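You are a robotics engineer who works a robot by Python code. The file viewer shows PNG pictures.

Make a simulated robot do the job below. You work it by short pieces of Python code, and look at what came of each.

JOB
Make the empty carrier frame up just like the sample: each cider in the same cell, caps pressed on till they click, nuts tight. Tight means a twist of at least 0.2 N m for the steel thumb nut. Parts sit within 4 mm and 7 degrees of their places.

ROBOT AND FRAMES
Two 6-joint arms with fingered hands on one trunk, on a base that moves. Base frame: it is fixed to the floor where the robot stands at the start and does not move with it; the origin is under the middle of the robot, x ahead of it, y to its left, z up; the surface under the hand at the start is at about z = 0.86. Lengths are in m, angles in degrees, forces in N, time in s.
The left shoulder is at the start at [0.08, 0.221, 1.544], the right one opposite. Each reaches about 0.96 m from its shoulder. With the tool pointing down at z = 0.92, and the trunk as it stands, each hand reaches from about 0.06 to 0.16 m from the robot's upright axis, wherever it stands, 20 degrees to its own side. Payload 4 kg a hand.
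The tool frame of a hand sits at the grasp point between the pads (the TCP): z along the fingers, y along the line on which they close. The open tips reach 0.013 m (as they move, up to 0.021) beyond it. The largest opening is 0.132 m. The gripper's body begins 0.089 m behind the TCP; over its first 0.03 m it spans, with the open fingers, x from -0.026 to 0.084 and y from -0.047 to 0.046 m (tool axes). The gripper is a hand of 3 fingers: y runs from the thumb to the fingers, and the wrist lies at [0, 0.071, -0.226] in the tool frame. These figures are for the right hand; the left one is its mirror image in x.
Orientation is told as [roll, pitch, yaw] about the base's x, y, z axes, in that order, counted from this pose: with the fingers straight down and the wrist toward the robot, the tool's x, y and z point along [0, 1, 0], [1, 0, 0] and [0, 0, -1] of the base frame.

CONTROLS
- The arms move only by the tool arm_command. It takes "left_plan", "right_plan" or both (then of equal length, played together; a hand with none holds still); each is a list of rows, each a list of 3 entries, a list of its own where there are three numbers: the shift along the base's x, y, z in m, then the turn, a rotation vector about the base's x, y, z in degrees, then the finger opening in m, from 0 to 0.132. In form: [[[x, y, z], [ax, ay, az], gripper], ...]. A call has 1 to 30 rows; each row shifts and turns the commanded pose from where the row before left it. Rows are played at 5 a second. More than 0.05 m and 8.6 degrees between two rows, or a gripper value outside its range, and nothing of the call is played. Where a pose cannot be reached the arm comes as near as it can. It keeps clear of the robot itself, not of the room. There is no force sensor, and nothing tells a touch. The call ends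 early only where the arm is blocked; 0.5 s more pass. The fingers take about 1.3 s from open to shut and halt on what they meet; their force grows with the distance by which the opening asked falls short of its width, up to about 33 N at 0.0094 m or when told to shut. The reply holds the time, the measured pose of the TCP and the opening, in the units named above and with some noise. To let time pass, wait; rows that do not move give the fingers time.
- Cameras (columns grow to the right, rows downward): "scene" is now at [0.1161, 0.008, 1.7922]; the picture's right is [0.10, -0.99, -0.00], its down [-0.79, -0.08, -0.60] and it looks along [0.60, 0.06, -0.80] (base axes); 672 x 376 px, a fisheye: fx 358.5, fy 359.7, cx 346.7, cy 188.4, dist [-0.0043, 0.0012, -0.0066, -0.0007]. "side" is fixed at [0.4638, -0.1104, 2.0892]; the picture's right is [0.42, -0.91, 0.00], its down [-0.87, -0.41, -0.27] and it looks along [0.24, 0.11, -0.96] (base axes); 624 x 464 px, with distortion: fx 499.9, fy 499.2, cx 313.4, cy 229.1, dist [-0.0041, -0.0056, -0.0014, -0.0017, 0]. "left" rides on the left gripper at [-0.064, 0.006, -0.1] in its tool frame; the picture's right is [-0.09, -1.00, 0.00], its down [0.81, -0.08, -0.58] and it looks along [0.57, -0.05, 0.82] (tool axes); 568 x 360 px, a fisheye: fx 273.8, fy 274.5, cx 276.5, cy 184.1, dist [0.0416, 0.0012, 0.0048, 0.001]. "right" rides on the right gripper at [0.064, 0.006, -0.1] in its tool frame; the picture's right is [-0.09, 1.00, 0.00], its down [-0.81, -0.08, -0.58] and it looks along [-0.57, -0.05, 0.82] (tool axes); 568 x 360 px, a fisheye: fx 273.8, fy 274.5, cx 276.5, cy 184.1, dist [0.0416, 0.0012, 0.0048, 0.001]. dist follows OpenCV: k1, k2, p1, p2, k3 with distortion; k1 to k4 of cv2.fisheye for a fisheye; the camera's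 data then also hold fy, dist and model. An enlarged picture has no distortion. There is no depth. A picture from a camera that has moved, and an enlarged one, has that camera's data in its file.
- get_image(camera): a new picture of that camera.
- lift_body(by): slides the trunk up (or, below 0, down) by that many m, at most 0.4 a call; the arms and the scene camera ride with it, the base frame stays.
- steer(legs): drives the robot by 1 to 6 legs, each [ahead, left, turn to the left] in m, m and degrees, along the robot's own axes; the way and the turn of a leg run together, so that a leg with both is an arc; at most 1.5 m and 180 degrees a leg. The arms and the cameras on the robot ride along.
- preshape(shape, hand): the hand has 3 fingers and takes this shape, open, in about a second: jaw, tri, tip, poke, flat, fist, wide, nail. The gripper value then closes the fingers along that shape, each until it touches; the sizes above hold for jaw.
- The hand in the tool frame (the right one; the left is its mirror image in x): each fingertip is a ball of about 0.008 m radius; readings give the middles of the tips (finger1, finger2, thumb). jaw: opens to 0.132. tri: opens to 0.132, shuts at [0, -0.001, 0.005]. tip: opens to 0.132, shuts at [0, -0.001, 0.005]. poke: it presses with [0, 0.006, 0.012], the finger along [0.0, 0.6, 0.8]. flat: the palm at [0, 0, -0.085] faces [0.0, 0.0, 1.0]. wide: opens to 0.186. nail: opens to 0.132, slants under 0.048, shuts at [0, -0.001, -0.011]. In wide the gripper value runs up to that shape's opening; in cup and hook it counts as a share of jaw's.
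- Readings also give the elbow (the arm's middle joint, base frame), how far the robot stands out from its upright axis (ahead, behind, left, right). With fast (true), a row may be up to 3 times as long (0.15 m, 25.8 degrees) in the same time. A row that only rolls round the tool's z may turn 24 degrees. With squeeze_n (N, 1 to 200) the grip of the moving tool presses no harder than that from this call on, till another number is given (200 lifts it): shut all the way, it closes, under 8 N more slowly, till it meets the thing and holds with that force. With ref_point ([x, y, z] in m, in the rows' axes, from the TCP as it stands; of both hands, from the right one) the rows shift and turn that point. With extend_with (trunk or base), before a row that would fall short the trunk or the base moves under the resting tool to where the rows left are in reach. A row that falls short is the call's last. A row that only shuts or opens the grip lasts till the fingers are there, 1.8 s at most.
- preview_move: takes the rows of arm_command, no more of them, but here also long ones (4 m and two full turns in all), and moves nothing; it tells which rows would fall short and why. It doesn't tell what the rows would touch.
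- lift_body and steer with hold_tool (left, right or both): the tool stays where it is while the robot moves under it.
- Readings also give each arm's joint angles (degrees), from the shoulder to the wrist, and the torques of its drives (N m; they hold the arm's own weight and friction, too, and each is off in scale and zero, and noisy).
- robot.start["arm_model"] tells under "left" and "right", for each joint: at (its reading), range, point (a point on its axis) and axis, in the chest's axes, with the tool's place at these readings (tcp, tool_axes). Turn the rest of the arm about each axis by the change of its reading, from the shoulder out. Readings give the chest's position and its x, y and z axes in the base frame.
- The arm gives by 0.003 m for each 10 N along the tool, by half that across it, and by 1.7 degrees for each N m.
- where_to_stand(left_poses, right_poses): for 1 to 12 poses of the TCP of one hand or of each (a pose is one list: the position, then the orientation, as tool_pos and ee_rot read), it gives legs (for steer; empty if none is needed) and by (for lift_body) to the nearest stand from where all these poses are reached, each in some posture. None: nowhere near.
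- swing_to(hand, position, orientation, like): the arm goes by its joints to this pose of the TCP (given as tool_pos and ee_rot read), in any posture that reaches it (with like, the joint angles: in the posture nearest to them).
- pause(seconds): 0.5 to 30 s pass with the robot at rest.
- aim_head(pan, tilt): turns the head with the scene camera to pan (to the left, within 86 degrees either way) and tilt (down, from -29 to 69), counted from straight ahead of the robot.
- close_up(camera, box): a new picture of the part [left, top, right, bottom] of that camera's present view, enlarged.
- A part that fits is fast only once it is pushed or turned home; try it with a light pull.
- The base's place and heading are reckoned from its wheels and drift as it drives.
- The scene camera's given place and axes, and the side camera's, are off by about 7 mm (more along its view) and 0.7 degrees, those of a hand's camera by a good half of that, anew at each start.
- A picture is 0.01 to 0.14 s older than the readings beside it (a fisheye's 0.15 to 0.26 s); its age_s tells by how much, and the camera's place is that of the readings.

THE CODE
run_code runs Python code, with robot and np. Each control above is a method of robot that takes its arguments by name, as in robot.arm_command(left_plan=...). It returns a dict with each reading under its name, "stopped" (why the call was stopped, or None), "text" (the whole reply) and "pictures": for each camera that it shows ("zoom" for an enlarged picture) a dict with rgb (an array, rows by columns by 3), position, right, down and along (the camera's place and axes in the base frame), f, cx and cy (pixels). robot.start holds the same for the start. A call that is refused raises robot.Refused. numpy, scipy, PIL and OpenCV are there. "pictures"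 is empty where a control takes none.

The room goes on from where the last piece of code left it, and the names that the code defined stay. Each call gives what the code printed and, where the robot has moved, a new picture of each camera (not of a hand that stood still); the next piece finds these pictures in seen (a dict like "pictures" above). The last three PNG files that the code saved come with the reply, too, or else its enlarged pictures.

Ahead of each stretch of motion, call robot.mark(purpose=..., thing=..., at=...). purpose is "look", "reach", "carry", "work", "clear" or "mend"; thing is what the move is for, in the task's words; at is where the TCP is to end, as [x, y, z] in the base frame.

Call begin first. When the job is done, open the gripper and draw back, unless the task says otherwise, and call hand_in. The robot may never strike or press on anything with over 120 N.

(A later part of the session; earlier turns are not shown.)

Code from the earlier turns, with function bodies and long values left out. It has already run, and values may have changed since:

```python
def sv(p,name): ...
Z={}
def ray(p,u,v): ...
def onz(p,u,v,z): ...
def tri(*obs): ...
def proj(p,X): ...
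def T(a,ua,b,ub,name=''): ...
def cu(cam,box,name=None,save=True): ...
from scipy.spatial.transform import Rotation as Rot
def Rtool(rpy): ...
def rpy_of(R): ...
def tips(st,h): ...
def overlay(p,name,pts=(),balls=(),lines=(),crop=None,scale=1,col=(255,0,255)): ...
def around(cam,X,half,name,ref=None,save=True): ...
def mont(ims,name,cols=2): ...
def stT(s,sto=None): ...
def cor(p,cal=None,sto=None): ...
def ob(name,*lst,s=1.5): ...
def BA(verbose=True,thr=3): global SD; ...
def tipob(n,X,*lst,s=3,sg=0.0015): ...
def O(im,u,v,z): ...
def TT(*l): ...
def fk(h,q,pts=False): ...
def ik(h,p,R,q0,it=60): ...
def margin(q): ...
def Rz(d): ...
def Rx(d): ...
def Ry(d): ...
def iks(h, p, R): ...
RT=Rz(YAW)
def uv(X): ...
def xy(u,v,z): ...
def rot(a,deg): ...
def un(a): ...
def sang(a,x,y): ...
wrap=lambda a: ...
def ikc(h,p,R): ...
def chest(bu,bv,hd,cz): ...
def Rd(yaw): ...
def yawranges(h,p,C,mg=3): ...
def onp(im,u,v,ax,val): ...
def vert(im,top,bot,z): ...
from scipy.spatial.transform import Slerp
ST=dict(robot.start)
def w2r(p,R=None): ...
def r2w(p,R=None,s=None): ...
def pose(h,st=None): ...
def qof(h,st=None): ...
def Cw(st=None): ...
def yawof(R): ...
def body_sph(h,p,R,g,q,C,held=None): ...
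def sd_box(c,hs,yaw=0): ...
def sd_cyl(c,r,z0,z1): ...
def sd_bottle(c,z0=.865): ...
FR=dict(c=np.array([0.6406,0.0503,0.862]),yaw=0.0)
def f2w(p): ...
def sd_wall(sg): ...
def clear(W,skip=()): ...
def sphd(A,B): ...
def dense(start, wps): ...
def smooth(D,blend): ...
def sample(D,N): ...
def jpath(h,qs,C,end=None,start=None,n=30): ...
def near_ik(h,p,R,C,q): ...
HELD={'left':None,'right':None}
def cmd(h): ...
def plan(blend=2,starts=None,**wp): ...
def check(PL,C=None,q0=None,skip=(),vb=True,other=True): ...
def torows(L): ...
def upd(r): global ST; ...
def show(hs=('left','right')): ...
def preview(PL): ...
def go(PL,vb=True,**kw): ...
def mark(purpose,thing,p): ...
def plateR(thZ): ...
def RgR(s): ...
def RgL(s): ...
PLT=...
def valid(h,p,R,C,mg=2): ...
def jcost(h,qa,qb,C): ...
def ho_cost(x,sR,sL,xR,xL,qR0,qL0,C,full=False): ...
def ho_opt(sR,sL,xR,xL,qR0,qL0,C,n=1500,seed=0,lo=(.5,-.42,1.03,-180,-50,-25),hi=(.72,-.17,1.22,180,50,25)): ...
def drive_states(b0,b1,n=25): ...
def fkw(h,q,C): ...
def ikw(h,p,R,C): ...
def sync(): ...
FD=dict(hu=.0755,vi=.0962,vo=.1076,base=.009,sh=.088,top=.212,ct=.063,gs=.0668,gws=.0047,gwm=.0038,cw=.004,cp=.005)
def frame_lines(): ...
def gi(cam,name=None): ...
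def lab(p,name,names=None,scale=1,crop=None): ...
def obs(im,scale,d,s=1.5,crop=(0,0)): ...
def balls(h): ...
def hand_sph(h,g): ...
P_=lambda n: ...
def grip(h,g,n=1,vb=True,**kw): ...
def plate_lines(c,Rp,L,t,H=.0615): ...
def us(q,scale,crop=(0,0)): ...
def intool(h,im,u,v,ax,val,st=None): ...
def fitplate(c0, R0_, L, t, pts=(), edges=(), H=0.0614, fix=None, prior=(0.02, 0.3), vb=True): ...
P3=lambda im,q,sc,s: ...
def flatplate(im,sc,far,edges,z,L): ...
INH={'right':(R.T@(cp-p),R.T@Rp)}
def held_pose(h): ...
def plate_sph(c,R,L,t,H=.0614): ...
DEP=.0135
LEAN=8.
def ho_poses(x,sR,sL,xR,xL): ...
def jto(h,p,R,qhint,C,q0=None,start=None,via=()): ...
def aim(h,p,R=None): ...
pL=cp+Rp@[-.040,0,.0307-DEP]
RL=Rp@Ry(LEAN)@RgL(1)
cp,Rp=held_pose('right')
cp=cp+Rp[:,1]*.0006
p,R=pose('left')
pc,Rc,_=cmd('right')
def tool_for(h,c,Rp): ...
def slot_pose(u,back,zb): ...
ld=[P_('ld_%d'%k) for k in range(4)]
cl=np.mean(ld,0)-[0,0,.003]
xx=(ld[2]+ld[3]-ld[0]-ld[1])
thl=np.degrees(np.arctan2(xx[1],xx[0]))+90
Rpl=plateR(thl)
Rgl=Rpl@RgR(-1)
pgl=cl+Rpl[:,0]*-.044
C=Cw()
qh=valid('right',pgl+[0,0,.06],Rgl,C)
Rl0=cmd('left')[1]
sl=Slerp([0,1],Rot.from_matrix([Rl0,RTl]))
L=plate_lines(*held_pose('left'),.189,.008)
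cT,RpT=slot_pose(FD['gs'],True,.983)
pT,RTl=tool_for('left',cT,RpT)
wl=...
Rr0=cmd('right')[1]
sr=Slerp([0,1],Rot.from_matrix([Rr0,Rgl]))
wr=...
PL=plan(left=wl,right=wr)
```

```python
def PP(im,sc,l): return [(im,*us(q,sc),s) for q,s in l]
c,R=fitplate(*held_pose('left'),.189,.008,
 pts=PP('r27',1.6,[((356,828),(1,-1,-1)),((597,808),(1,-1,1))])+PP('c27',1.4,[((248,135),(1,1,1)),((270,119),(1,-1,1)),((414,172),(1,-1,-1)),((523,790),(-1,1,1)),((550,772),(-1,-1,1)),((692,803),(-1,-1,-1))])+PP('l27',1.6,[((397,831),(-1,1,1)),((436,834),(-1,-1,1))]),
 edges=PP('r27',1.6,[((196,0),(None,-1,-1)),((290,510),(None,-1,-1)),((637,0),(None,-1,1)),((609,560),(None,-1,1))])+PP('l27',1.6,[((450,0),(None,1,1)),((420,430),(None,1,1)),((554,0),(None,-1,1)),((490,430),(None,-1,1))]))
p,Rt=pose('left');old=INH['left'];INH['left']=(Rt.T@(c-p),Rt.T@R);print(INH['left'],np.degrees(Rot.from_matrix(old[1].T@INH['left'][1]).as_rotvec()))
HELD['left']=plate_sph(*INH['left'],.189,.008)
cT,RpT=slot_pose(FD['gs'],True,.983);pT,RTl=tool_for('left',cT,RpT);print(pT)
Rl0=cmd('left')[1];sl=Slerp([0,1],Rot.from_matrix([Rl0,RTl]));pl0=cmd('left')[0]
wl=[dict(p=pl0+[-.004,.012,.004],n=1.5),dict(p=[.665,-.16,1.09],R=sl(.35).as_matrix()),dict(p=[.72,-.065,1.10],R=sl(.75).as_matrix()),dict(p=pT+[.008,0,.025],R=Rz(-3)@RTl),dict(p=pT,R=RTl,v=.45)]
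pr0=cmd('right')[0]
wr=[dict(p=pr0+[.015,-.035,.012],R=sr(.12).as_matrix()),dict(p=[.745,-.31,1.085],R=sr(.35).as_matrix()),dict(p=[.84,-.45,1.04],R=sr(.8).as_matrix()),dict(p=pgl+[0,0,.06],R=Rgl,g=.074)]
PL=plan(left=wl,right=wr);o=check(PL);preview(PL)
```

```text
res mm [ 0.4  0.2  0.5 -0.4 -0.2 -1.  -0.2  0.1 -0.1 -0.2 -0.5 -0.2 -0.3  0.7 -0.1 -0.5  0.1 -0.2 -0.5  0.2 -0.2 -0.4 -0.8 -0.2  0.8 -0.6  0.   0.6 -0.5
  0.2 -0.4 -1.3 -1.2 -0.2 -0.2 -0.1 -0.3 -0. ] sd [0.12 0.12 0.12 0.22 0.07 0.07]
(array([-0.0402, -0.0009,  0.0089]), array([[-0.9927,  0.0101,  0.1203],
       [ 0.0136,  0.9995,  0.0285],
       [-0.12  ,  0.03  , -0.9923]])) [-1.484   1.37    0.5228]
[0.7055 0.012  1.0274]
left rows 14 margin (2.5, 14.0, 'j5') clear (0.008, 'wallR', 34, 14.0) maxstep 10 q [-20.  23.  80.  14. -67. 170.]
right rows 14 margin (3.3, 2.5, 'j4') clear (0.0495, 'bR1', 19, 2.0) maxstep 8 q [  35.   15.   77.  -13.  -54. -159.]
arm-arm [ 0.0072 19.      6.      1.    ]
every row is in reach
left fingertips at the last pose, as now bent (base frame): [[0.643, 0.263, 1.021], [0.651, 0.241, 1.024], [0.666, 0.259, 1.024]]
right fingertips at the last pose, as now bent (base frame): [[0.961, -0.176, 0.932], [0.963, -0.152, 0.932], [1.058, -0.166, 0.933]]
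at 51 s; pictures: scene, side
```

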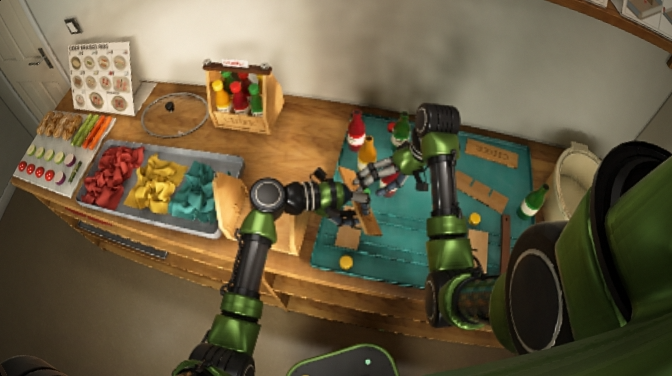

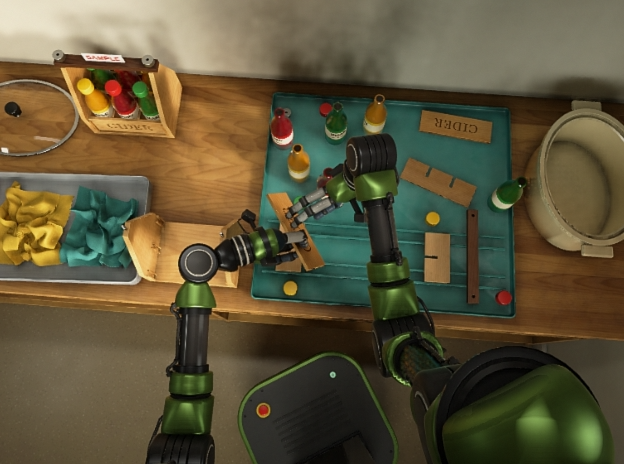

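```python
mark('carry','first side slat',pT);r=go(PL);print(ST['left_fingertips'])
def LL(h,L,t): return plate_lines(*held_pose(h),L,t)
print(held_pose('left'))
cu('left',[200,90,350,300],'l28',False);overlay(cor(Z['l28']),'o1',lines=LL('left',.189,.008)+frame_lines(),scale=1.7,col=(0,255,255))
cu('side',[125,175,255,295],'s28',False);overlay(cor(Z['s28']),'o2',lines=LL('left',.189,.008)+frame_lines(),scale=1.7,col=(0,255,255))
cu('scene',[215,150,325,265],'c28',False);overlay(cor(Z['c28']),'o3',lines=LL('left',.189,.008)+frame_lines(),scale=1.5,col=(0,255,255))
```

```text
left p [0.7068 0.0129 1.0264] yaw 179.1 z [-0.035 -0.118 -0.992] err mm [ 1.4  0.9 -1. ] deg [ 0.1  0.3 -0.1] g 0.0033 q [-19.9  23.3  79.8  13.6 -66.6 169.5]
right p [ 0.8911 -0.5046  0.9363] yaw 158.8 z [-0.002  0.001 -1.   ] err mm [-1.1 -0.3 -0.2] deg [0.  0.1 0.1] g 0.0742 q [  35.7   14.6   77.3  -12.8  -53.6 -159.7]
[[-0.0122, 0.0102, 0.0052], [0.0115, 0.0105, 0.0051], [-0.0001, -0.0103, 0.0035]]
(array([0.7079, 0.0517, 1.0128]), array([[ 0.002 , -1.    ,  0.0046],
       [ 1.    ,  0.0019, -0.002 ],
       [ 0.002 ,  0.0046,  1.    ]]))
at 54 s; pictures: scene, right, left, side, o1.png, o2.png, o3.png
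```

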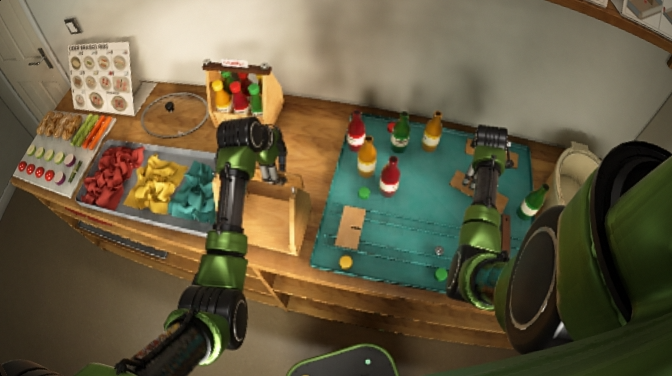

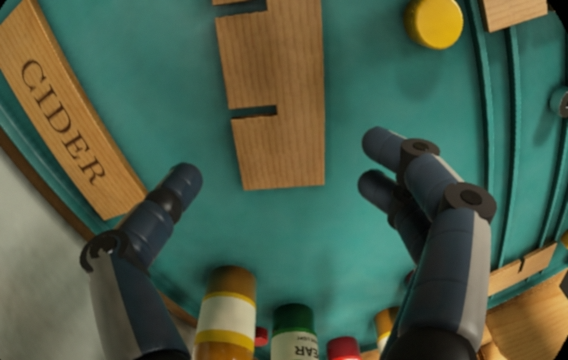

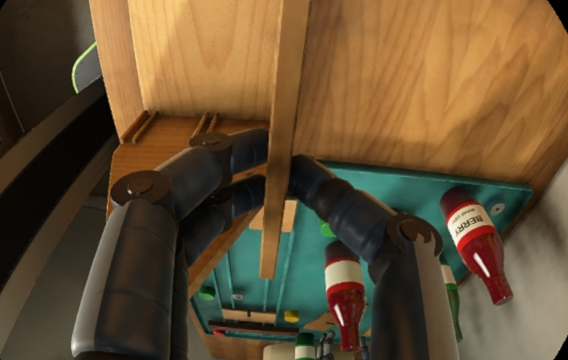

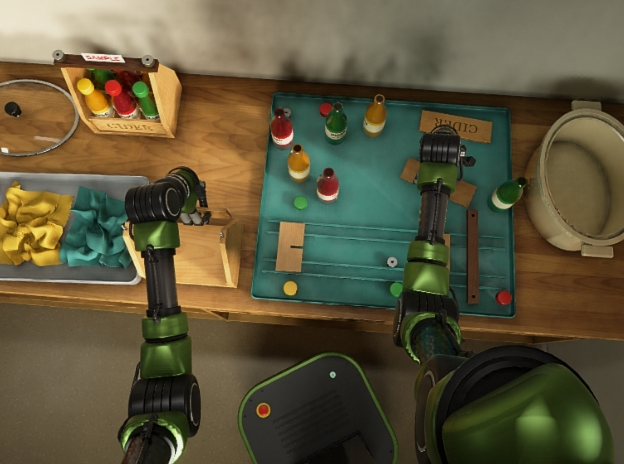

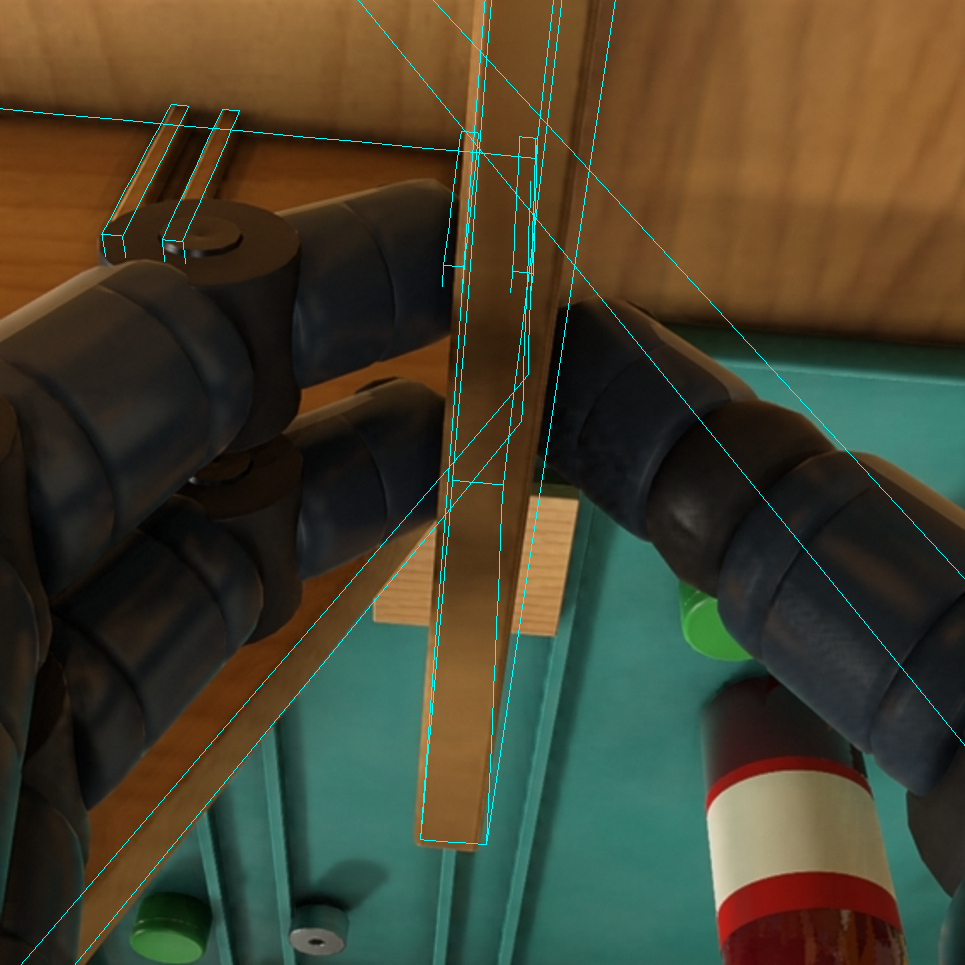

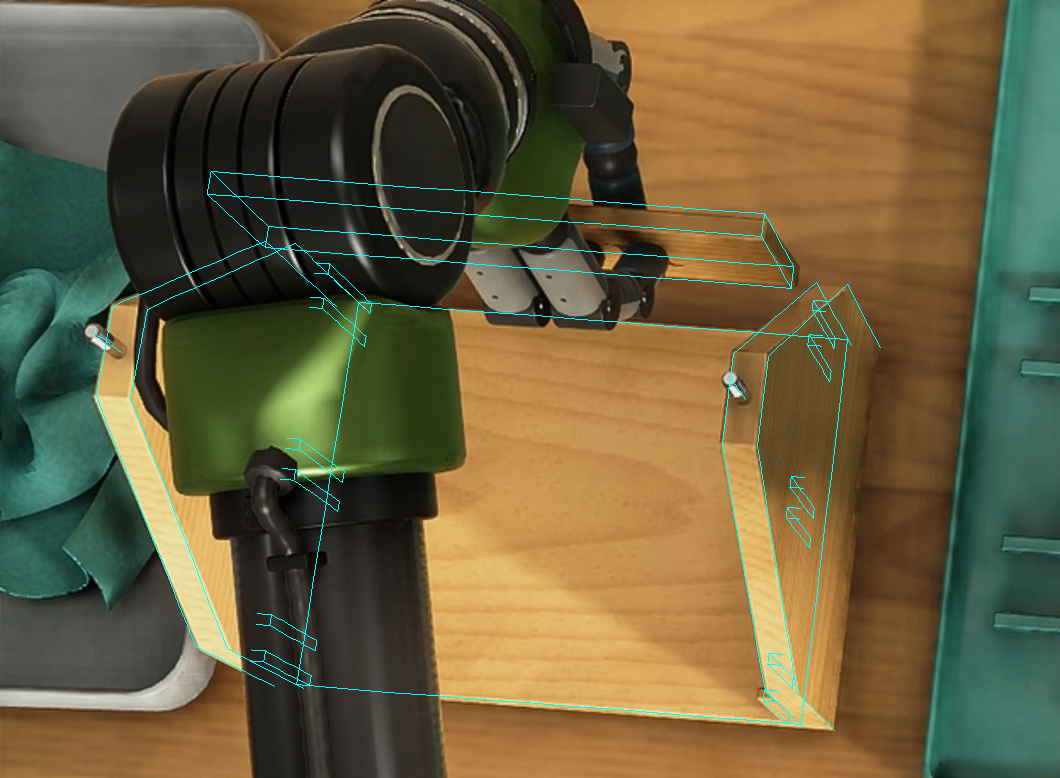

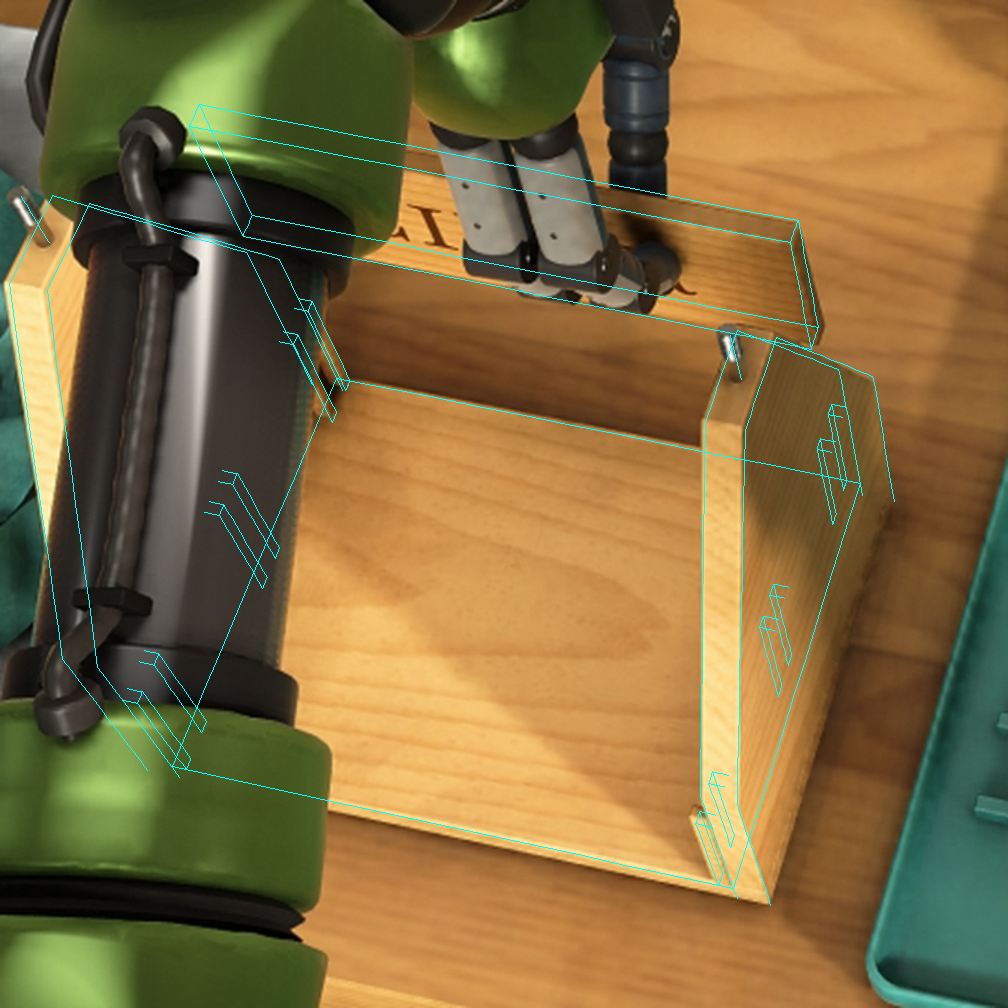

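```python
cu('left',[255,0,335,130],'l29',False);overlay(cor(Z['l29']),'o1',lines=LL('left',.189,.008),scale=1.7,col=(0,255,255))
cu('left',[105,85,230,160],'l30',False);overlay(cor(Z['l30']),'o2',lines=frame_lines()[8:],scale=1.7,col=(0,255,255))
cu('left',[245,230,300,290],'l31',False);overlay(cor(Z['l31']),'o3',lines=LL('left',.189,.008),scale=1.3,col=(0,255,255))
```

```text
at 54 s; pictures: o1.png, o2.png, o3.png
```

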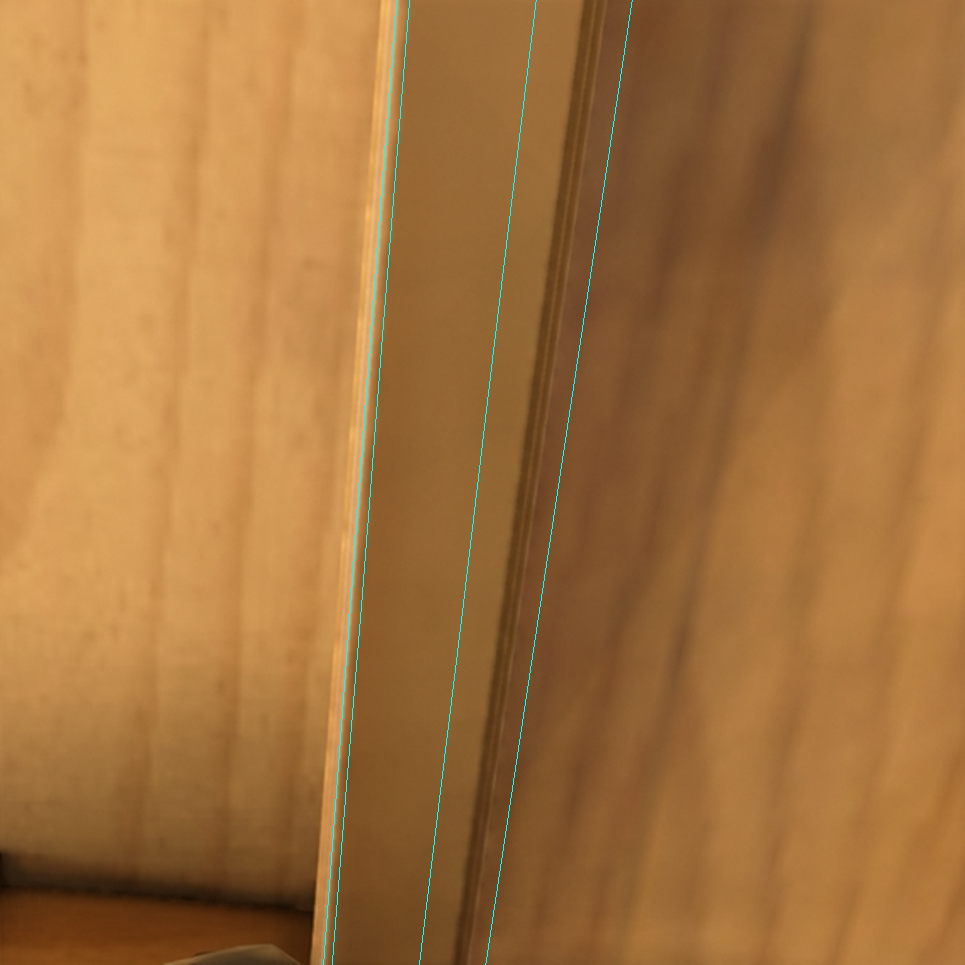

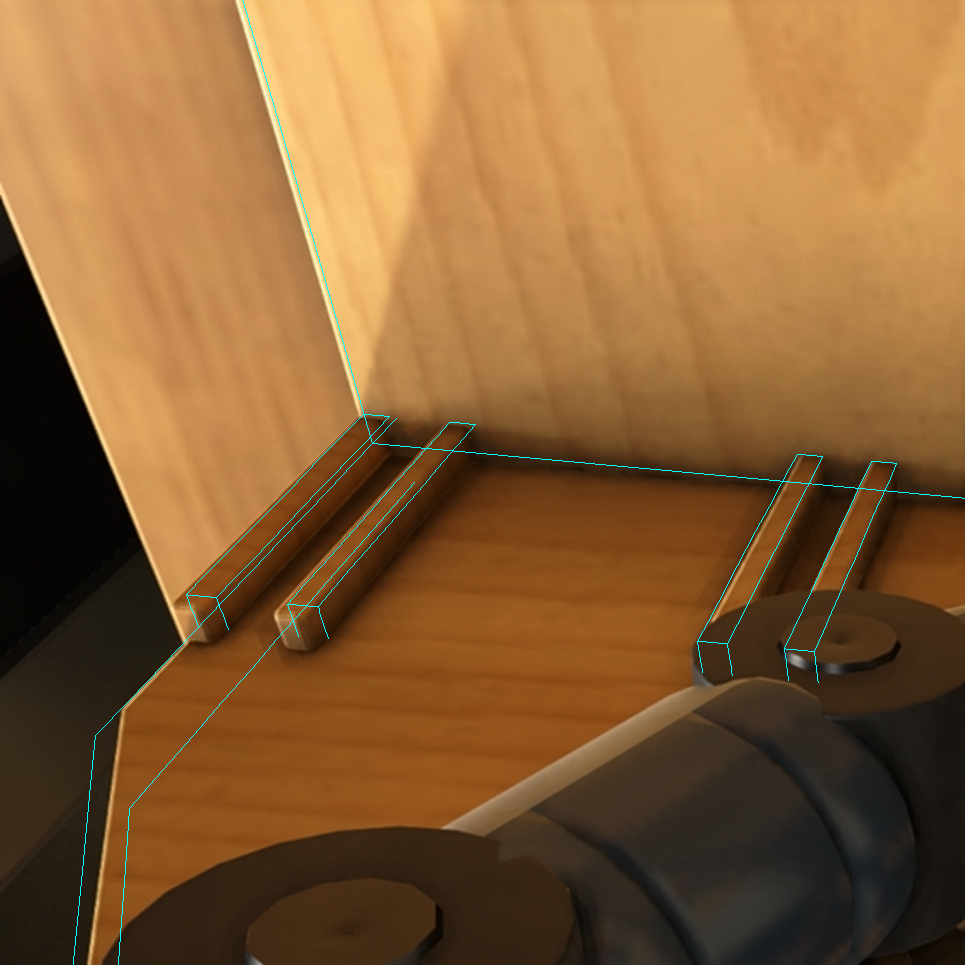

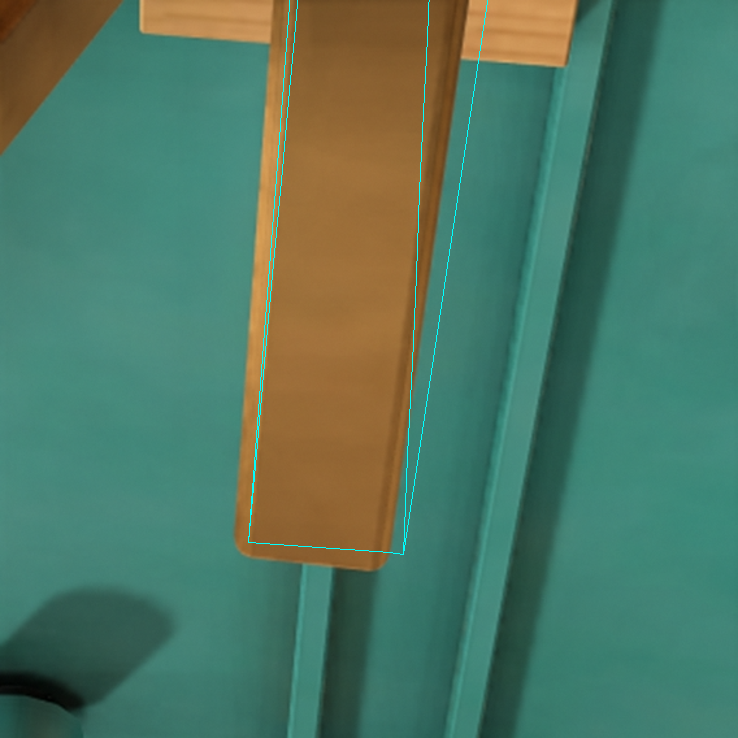

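```python
FD.update(ct=.0655,sh=.083,base=.0085)
INH['left']=(INH['left'][0]+INH['left'][1]@[-.0009,.0009,0],INH['left'][1])
def rep(h,cT,RpT):
    c,R=held_pose(h);print('  part off target mm',((c-cT)*1000).round(1),'deg',np.degrees(Rot.from_matrix(R@RpT.T).as_rotvec()).round(2))
cT,RpT=slot_pose(FD['gs']-.0002,True,.932);pT,RTl=tool_for('left',cT,RpT)
PL=plan(blend=1.5,left=[dict(**aim('left',pT,RTl),v=.3)]);o=check(PL,skip=('table',))
mark('carry','first side slat',pT-[0,0,.061]);r=go(PL);rep('left',cT,RpT)
cu('left',[150,60,350,220],'l32',False);overlay(cor(Z['l32']),'o1',lines=LL('left',.189,.008)+frame_lines()[15:],scale=1.7,col=(0,255,255))
cu('side',[185,200,255,255],'s32',False);overlay(cor(Z['s32']),'o2',lines=LL('left',.189,.008)+frame_lines(),scale=1.5,col=(0,255,255))
cu('scene',[225,165,320,225],'c32',False);overlay(cor(Z['c32']),'o3',lines=LL('left',.189,.008)+frame_lines(),scale=1.5,col=(0,255,255))
```

```text
left rows 6 margin (2.7, 0.5, 'j5') clear (0.0015, 'wallR', 34, 3.0) maxstep 2 q [-20.  22.  73.  15. -59. 167.]
arm-arm [ 0.3112 74.     34.      0.    ]
left p [0.7065 0.011  0.9773] yaw 179.3 z [-0.024 -0.123 -0.992] err mm [ 1.7 -1.1 -0. ] deg [-0.1 -0.1  0.1] g 0.0037 q [-19.8  22.7  72.2  15.  -58.2 167.4]
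  part off target mm [ 0.3 -2.   0.8] deg [-0.19 -0.33  0.15]
at 56 s; pictures: scene, left, side, o1.png, o2.png, o3.png
```

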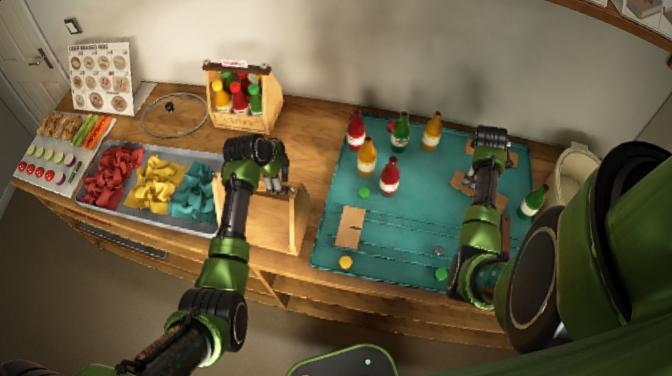

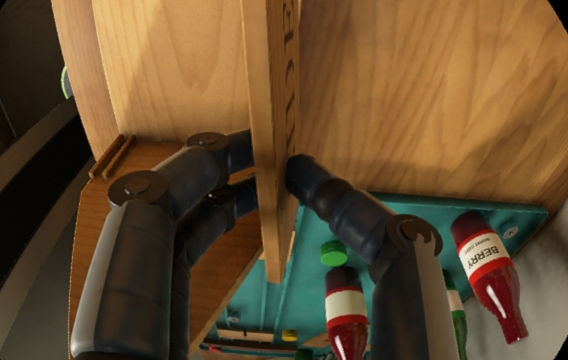

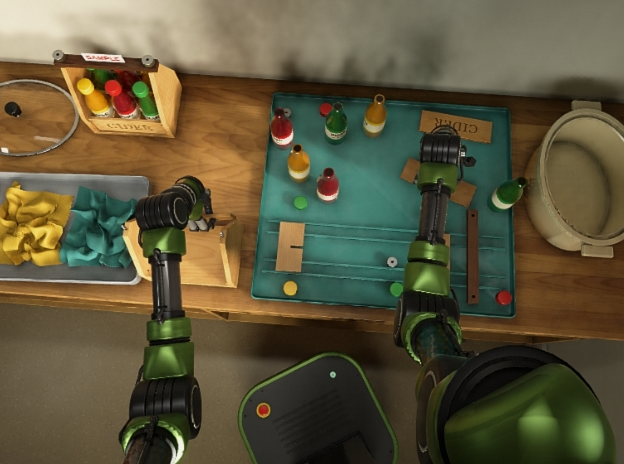

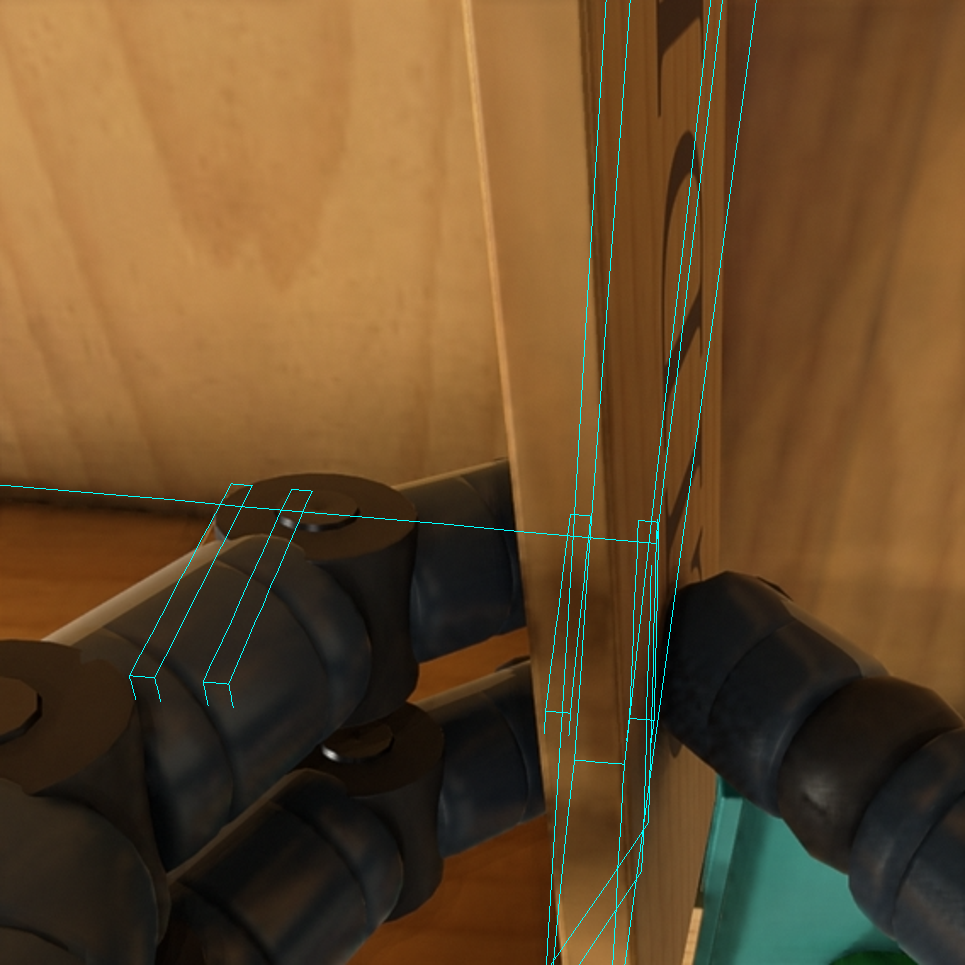

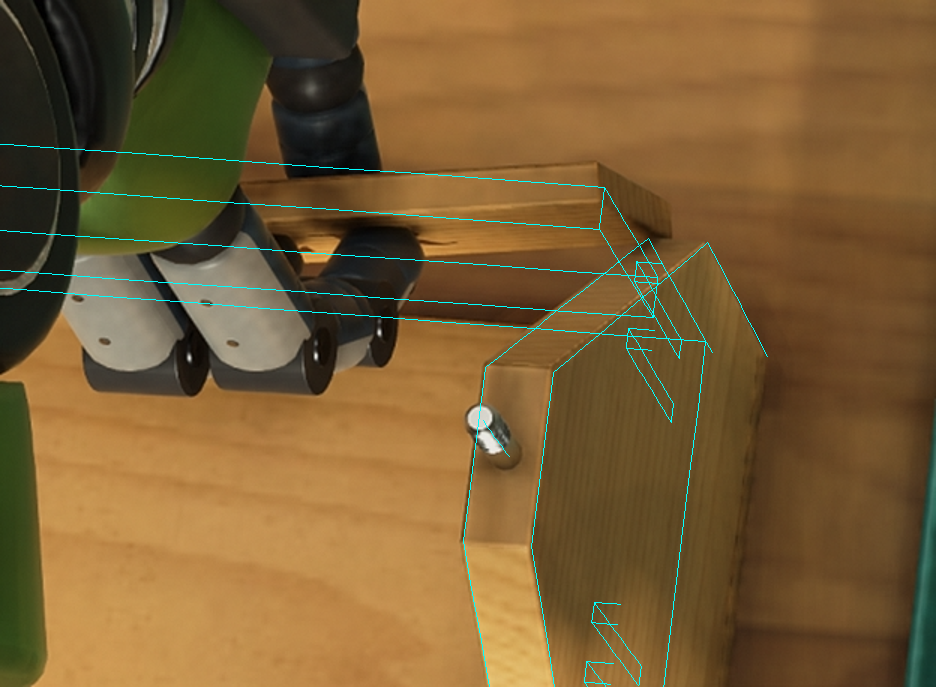

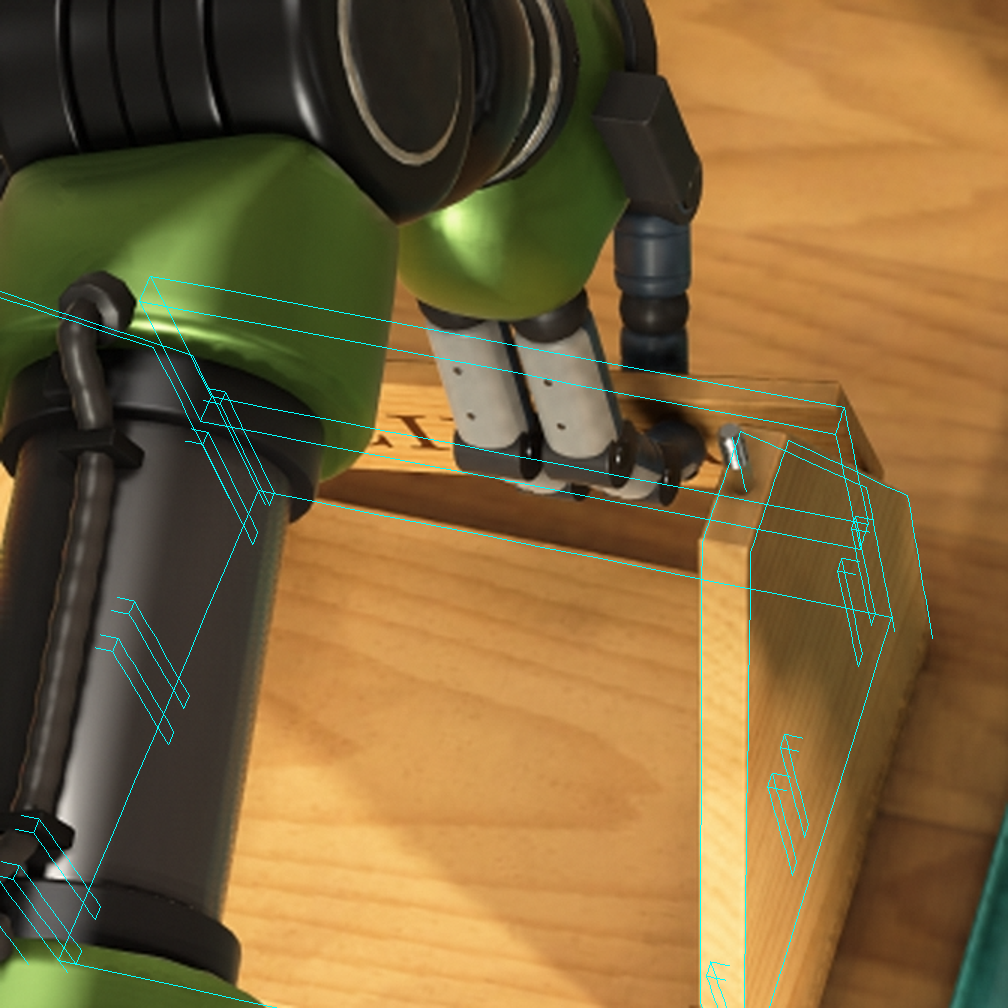

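```python
cu('left',[215,0,345,300],'l33',False);overlay(Z['l33'],'o1',scale=1.8)
gi('left','l34');overlay(cor(Z['l34']),'o2',lines=frame_lines()[9:],scale=1.8,col=(0,255,255))
print(ST['left_fingertips'],ST['left_joint torques'])
```

```text
[[-0.012, 0.0111, 0.0056], [0.0124, 0.0099, 0.0049], [-0.0001, -0.0103, 0.0035]] [2.28, 16.85, 0.47, 6.75, -0.83, -0.13, -0.55]
at 56 s; pictures: o1.png, o2.png
```

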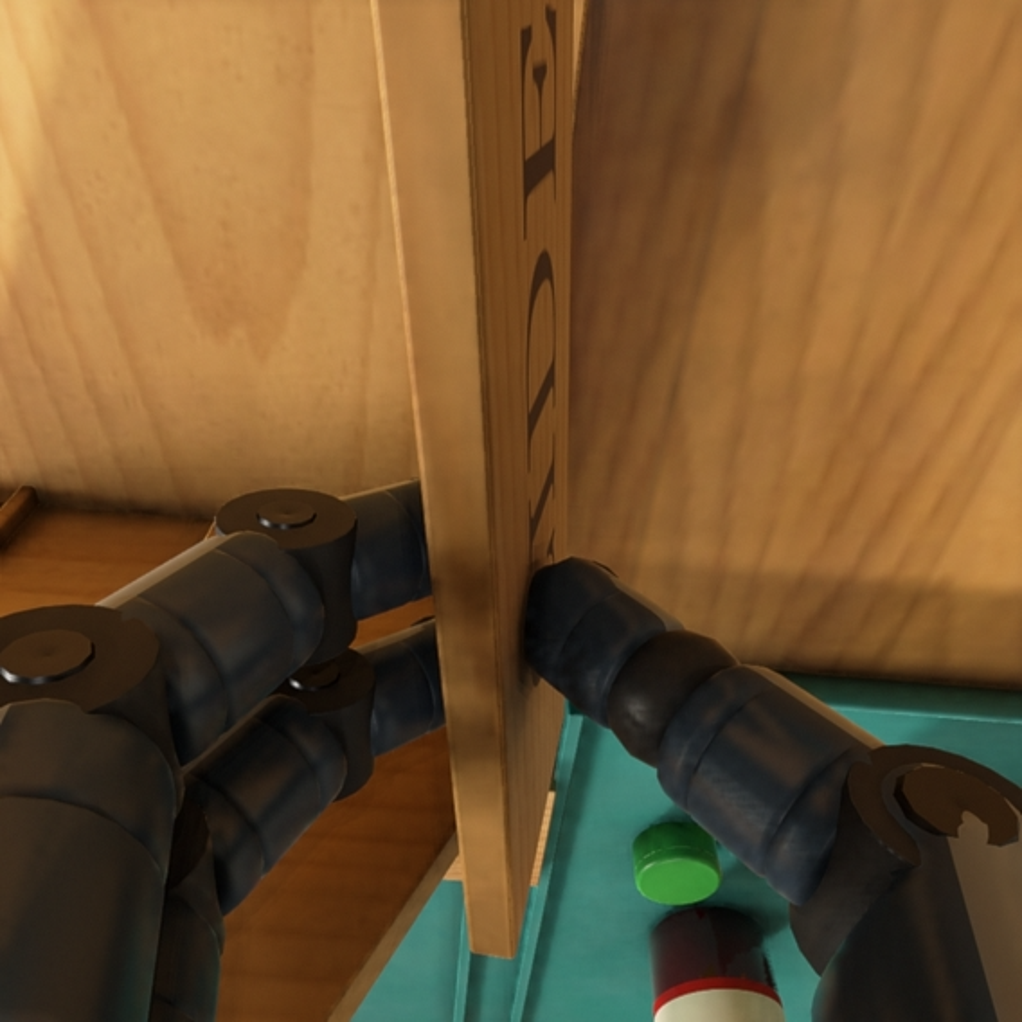

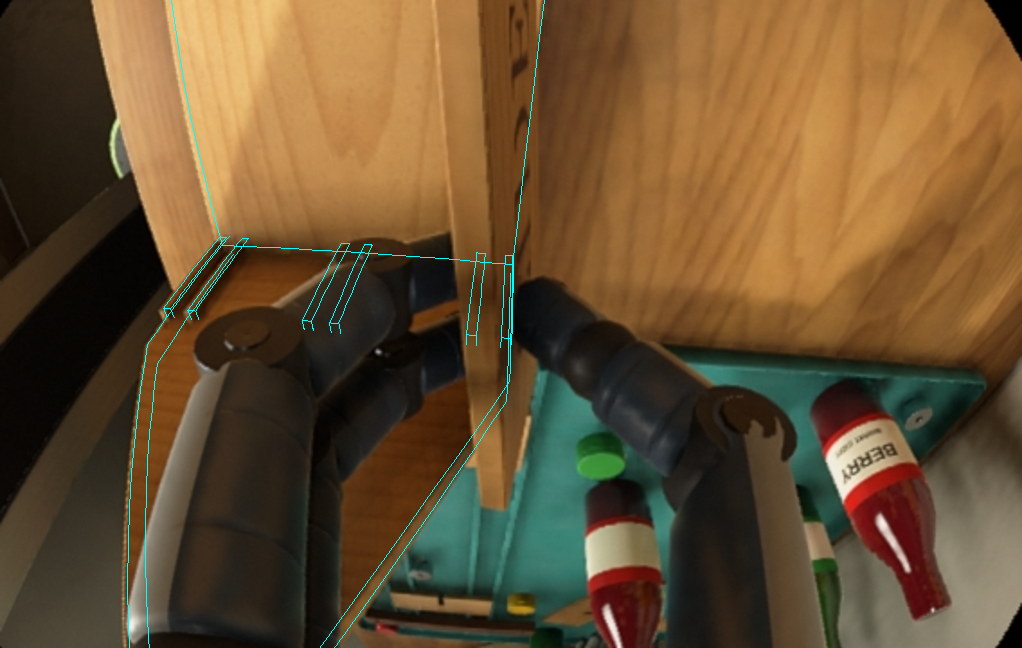

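```python
def measure(h,L,t,pts=(),edges=(),**kw):
    c,R=fitplate(*held_pose(h),L,t,pts=pts,edges=edges,**kw);p,Rt=pose(h);old=INH[h];INH[h]=(Rt.T@(c-p),Rt.T@R)
    print('in hand',INH[h][0],'turned by',np.degrees(Rot.from_matrix(old[1].T@INH[h][1]).as_rotvec()).round(2));HELD[h]=plate_sph(*INH[h],L,t);return c,R
INH_before=INH['left']
c,R=measure('left',.189,.008,
 pts=PP('l33',1.8,[((471,953),(-1,1,1)),((515,958),(-1,-1,1))])+PP('s32',1.5,[((598,162),(-1,-1,1)),((598,203),(-1,1,1)),((670,202),(-1,-1,-1))]),
 edges=PP('l33',1.8,[((371,0),(None,1,1)),((420,480),(None,1,1)),((466,0),(None,-1,1)),((492,500),(None,-1,1)),((575,30),(None,-1,-1)),((568,540),(None,-1,-1))])+PP('s32',1.5,[((250,182),(None,-1,1)),((430,255),(None,1,-1))]))
print(c,R)
for s in[(-1,1,-1),(-1,-1,-1),(1,1,-1),(1,-1,-1),(-1,0,1),(1,0,1)]: print(s,c+R@(np.array(s)*[.0945,.004,.0307])-FR['c'])
```

```text
res mm [ 0.5  0.4 -0.8  0.1  0.2 -0.4  0.2 -0.8 -0.1 -0.1 -0.3 -0.1 -0.2 -0.4 -0.1 -0.3 -0.3  0.3  0.   0.  -0.4  0.6 -0.1] sd [0.11 0.19 0.49 0.18 0.31 0.11]
in hand [-0.0382  0.0012  0.0124] turned by [-9.17  3.27  6.96]
[0.7053 0.0474 0.9603] [[-0.1173 -0.9788 -0.1681]
 [ 0.9906 -0.1273  0.05  ]
 [-0.0704 -0.1607  0.9845]]
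(-1, 1, -1) [ 0.0779 -0.0992  0.0735]
(-1, -1, -1) [ 0.0857 -0.0982  0.0748]
(1, 1, -1) [0.0557 0.088  0.0602]
(1, -1, -1) [0.0636 0.0891 0.0615]
(-1, 0, 1) [ 0.0715 -0.0956  0.1346]
(1, 0, 1) [0.0493 0.0916 0.1213]
at 56 s; pictures: none, as the robot has not moved
```

```python
pc,Rc,_=cmd('left');mark('mend','first side slat',pc+[0,.002,.04])
PL=plan(blend=1,left=[dict(p=pc+[0,.0005,.012],v=.2),dict(p=pc+[0,.002,.04],v=.3)]);r=go(PL);print(ST['left_fingertips'])
def look3(tag,L,t,sbox=(185,190,255,250),cbox=(225,160,320,225),lbox=(215,0,345,300)):
    cu('left',lbox,'l'+tag,False);overlay(cor(Z['l'+tag]),'o1',lines=LL('left',L,t),scale=1.8,col=(0,255,255))
    cu('side',sbox,'s'+tag,False);overlay(cor(Z['s'+tag]),'o2',lines=LL('left',L,t),scale=1.5,col=(0,255,255))
    cu('scene',cbox,'c'+tag,False);overlay(cor(Z['c'+tag]),'o3',lines=LL('left',L,t),scale=1.5,col=(0,255,255))
look3('35',.189,.008)
```

```text
left p [0.7054 0.014  1.0176] yaw 179.4 z [-0.027 -0.123 -0.992] err mm [ 0.6 -0.1  0.3] deg [-0.1  0.1  0.2] g 0.0037 q [-19.5  22.8  78.8  14.1 -64.9 169. ]
[[-0.0122, 0.0097, 0.0048], [0.0128, 0.0084, 0.0055], [-0.0001, -0.0103, 0.0035]]
at 58 s; pictures: scene, left, side, o1.png, o2.png, o3.png
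```

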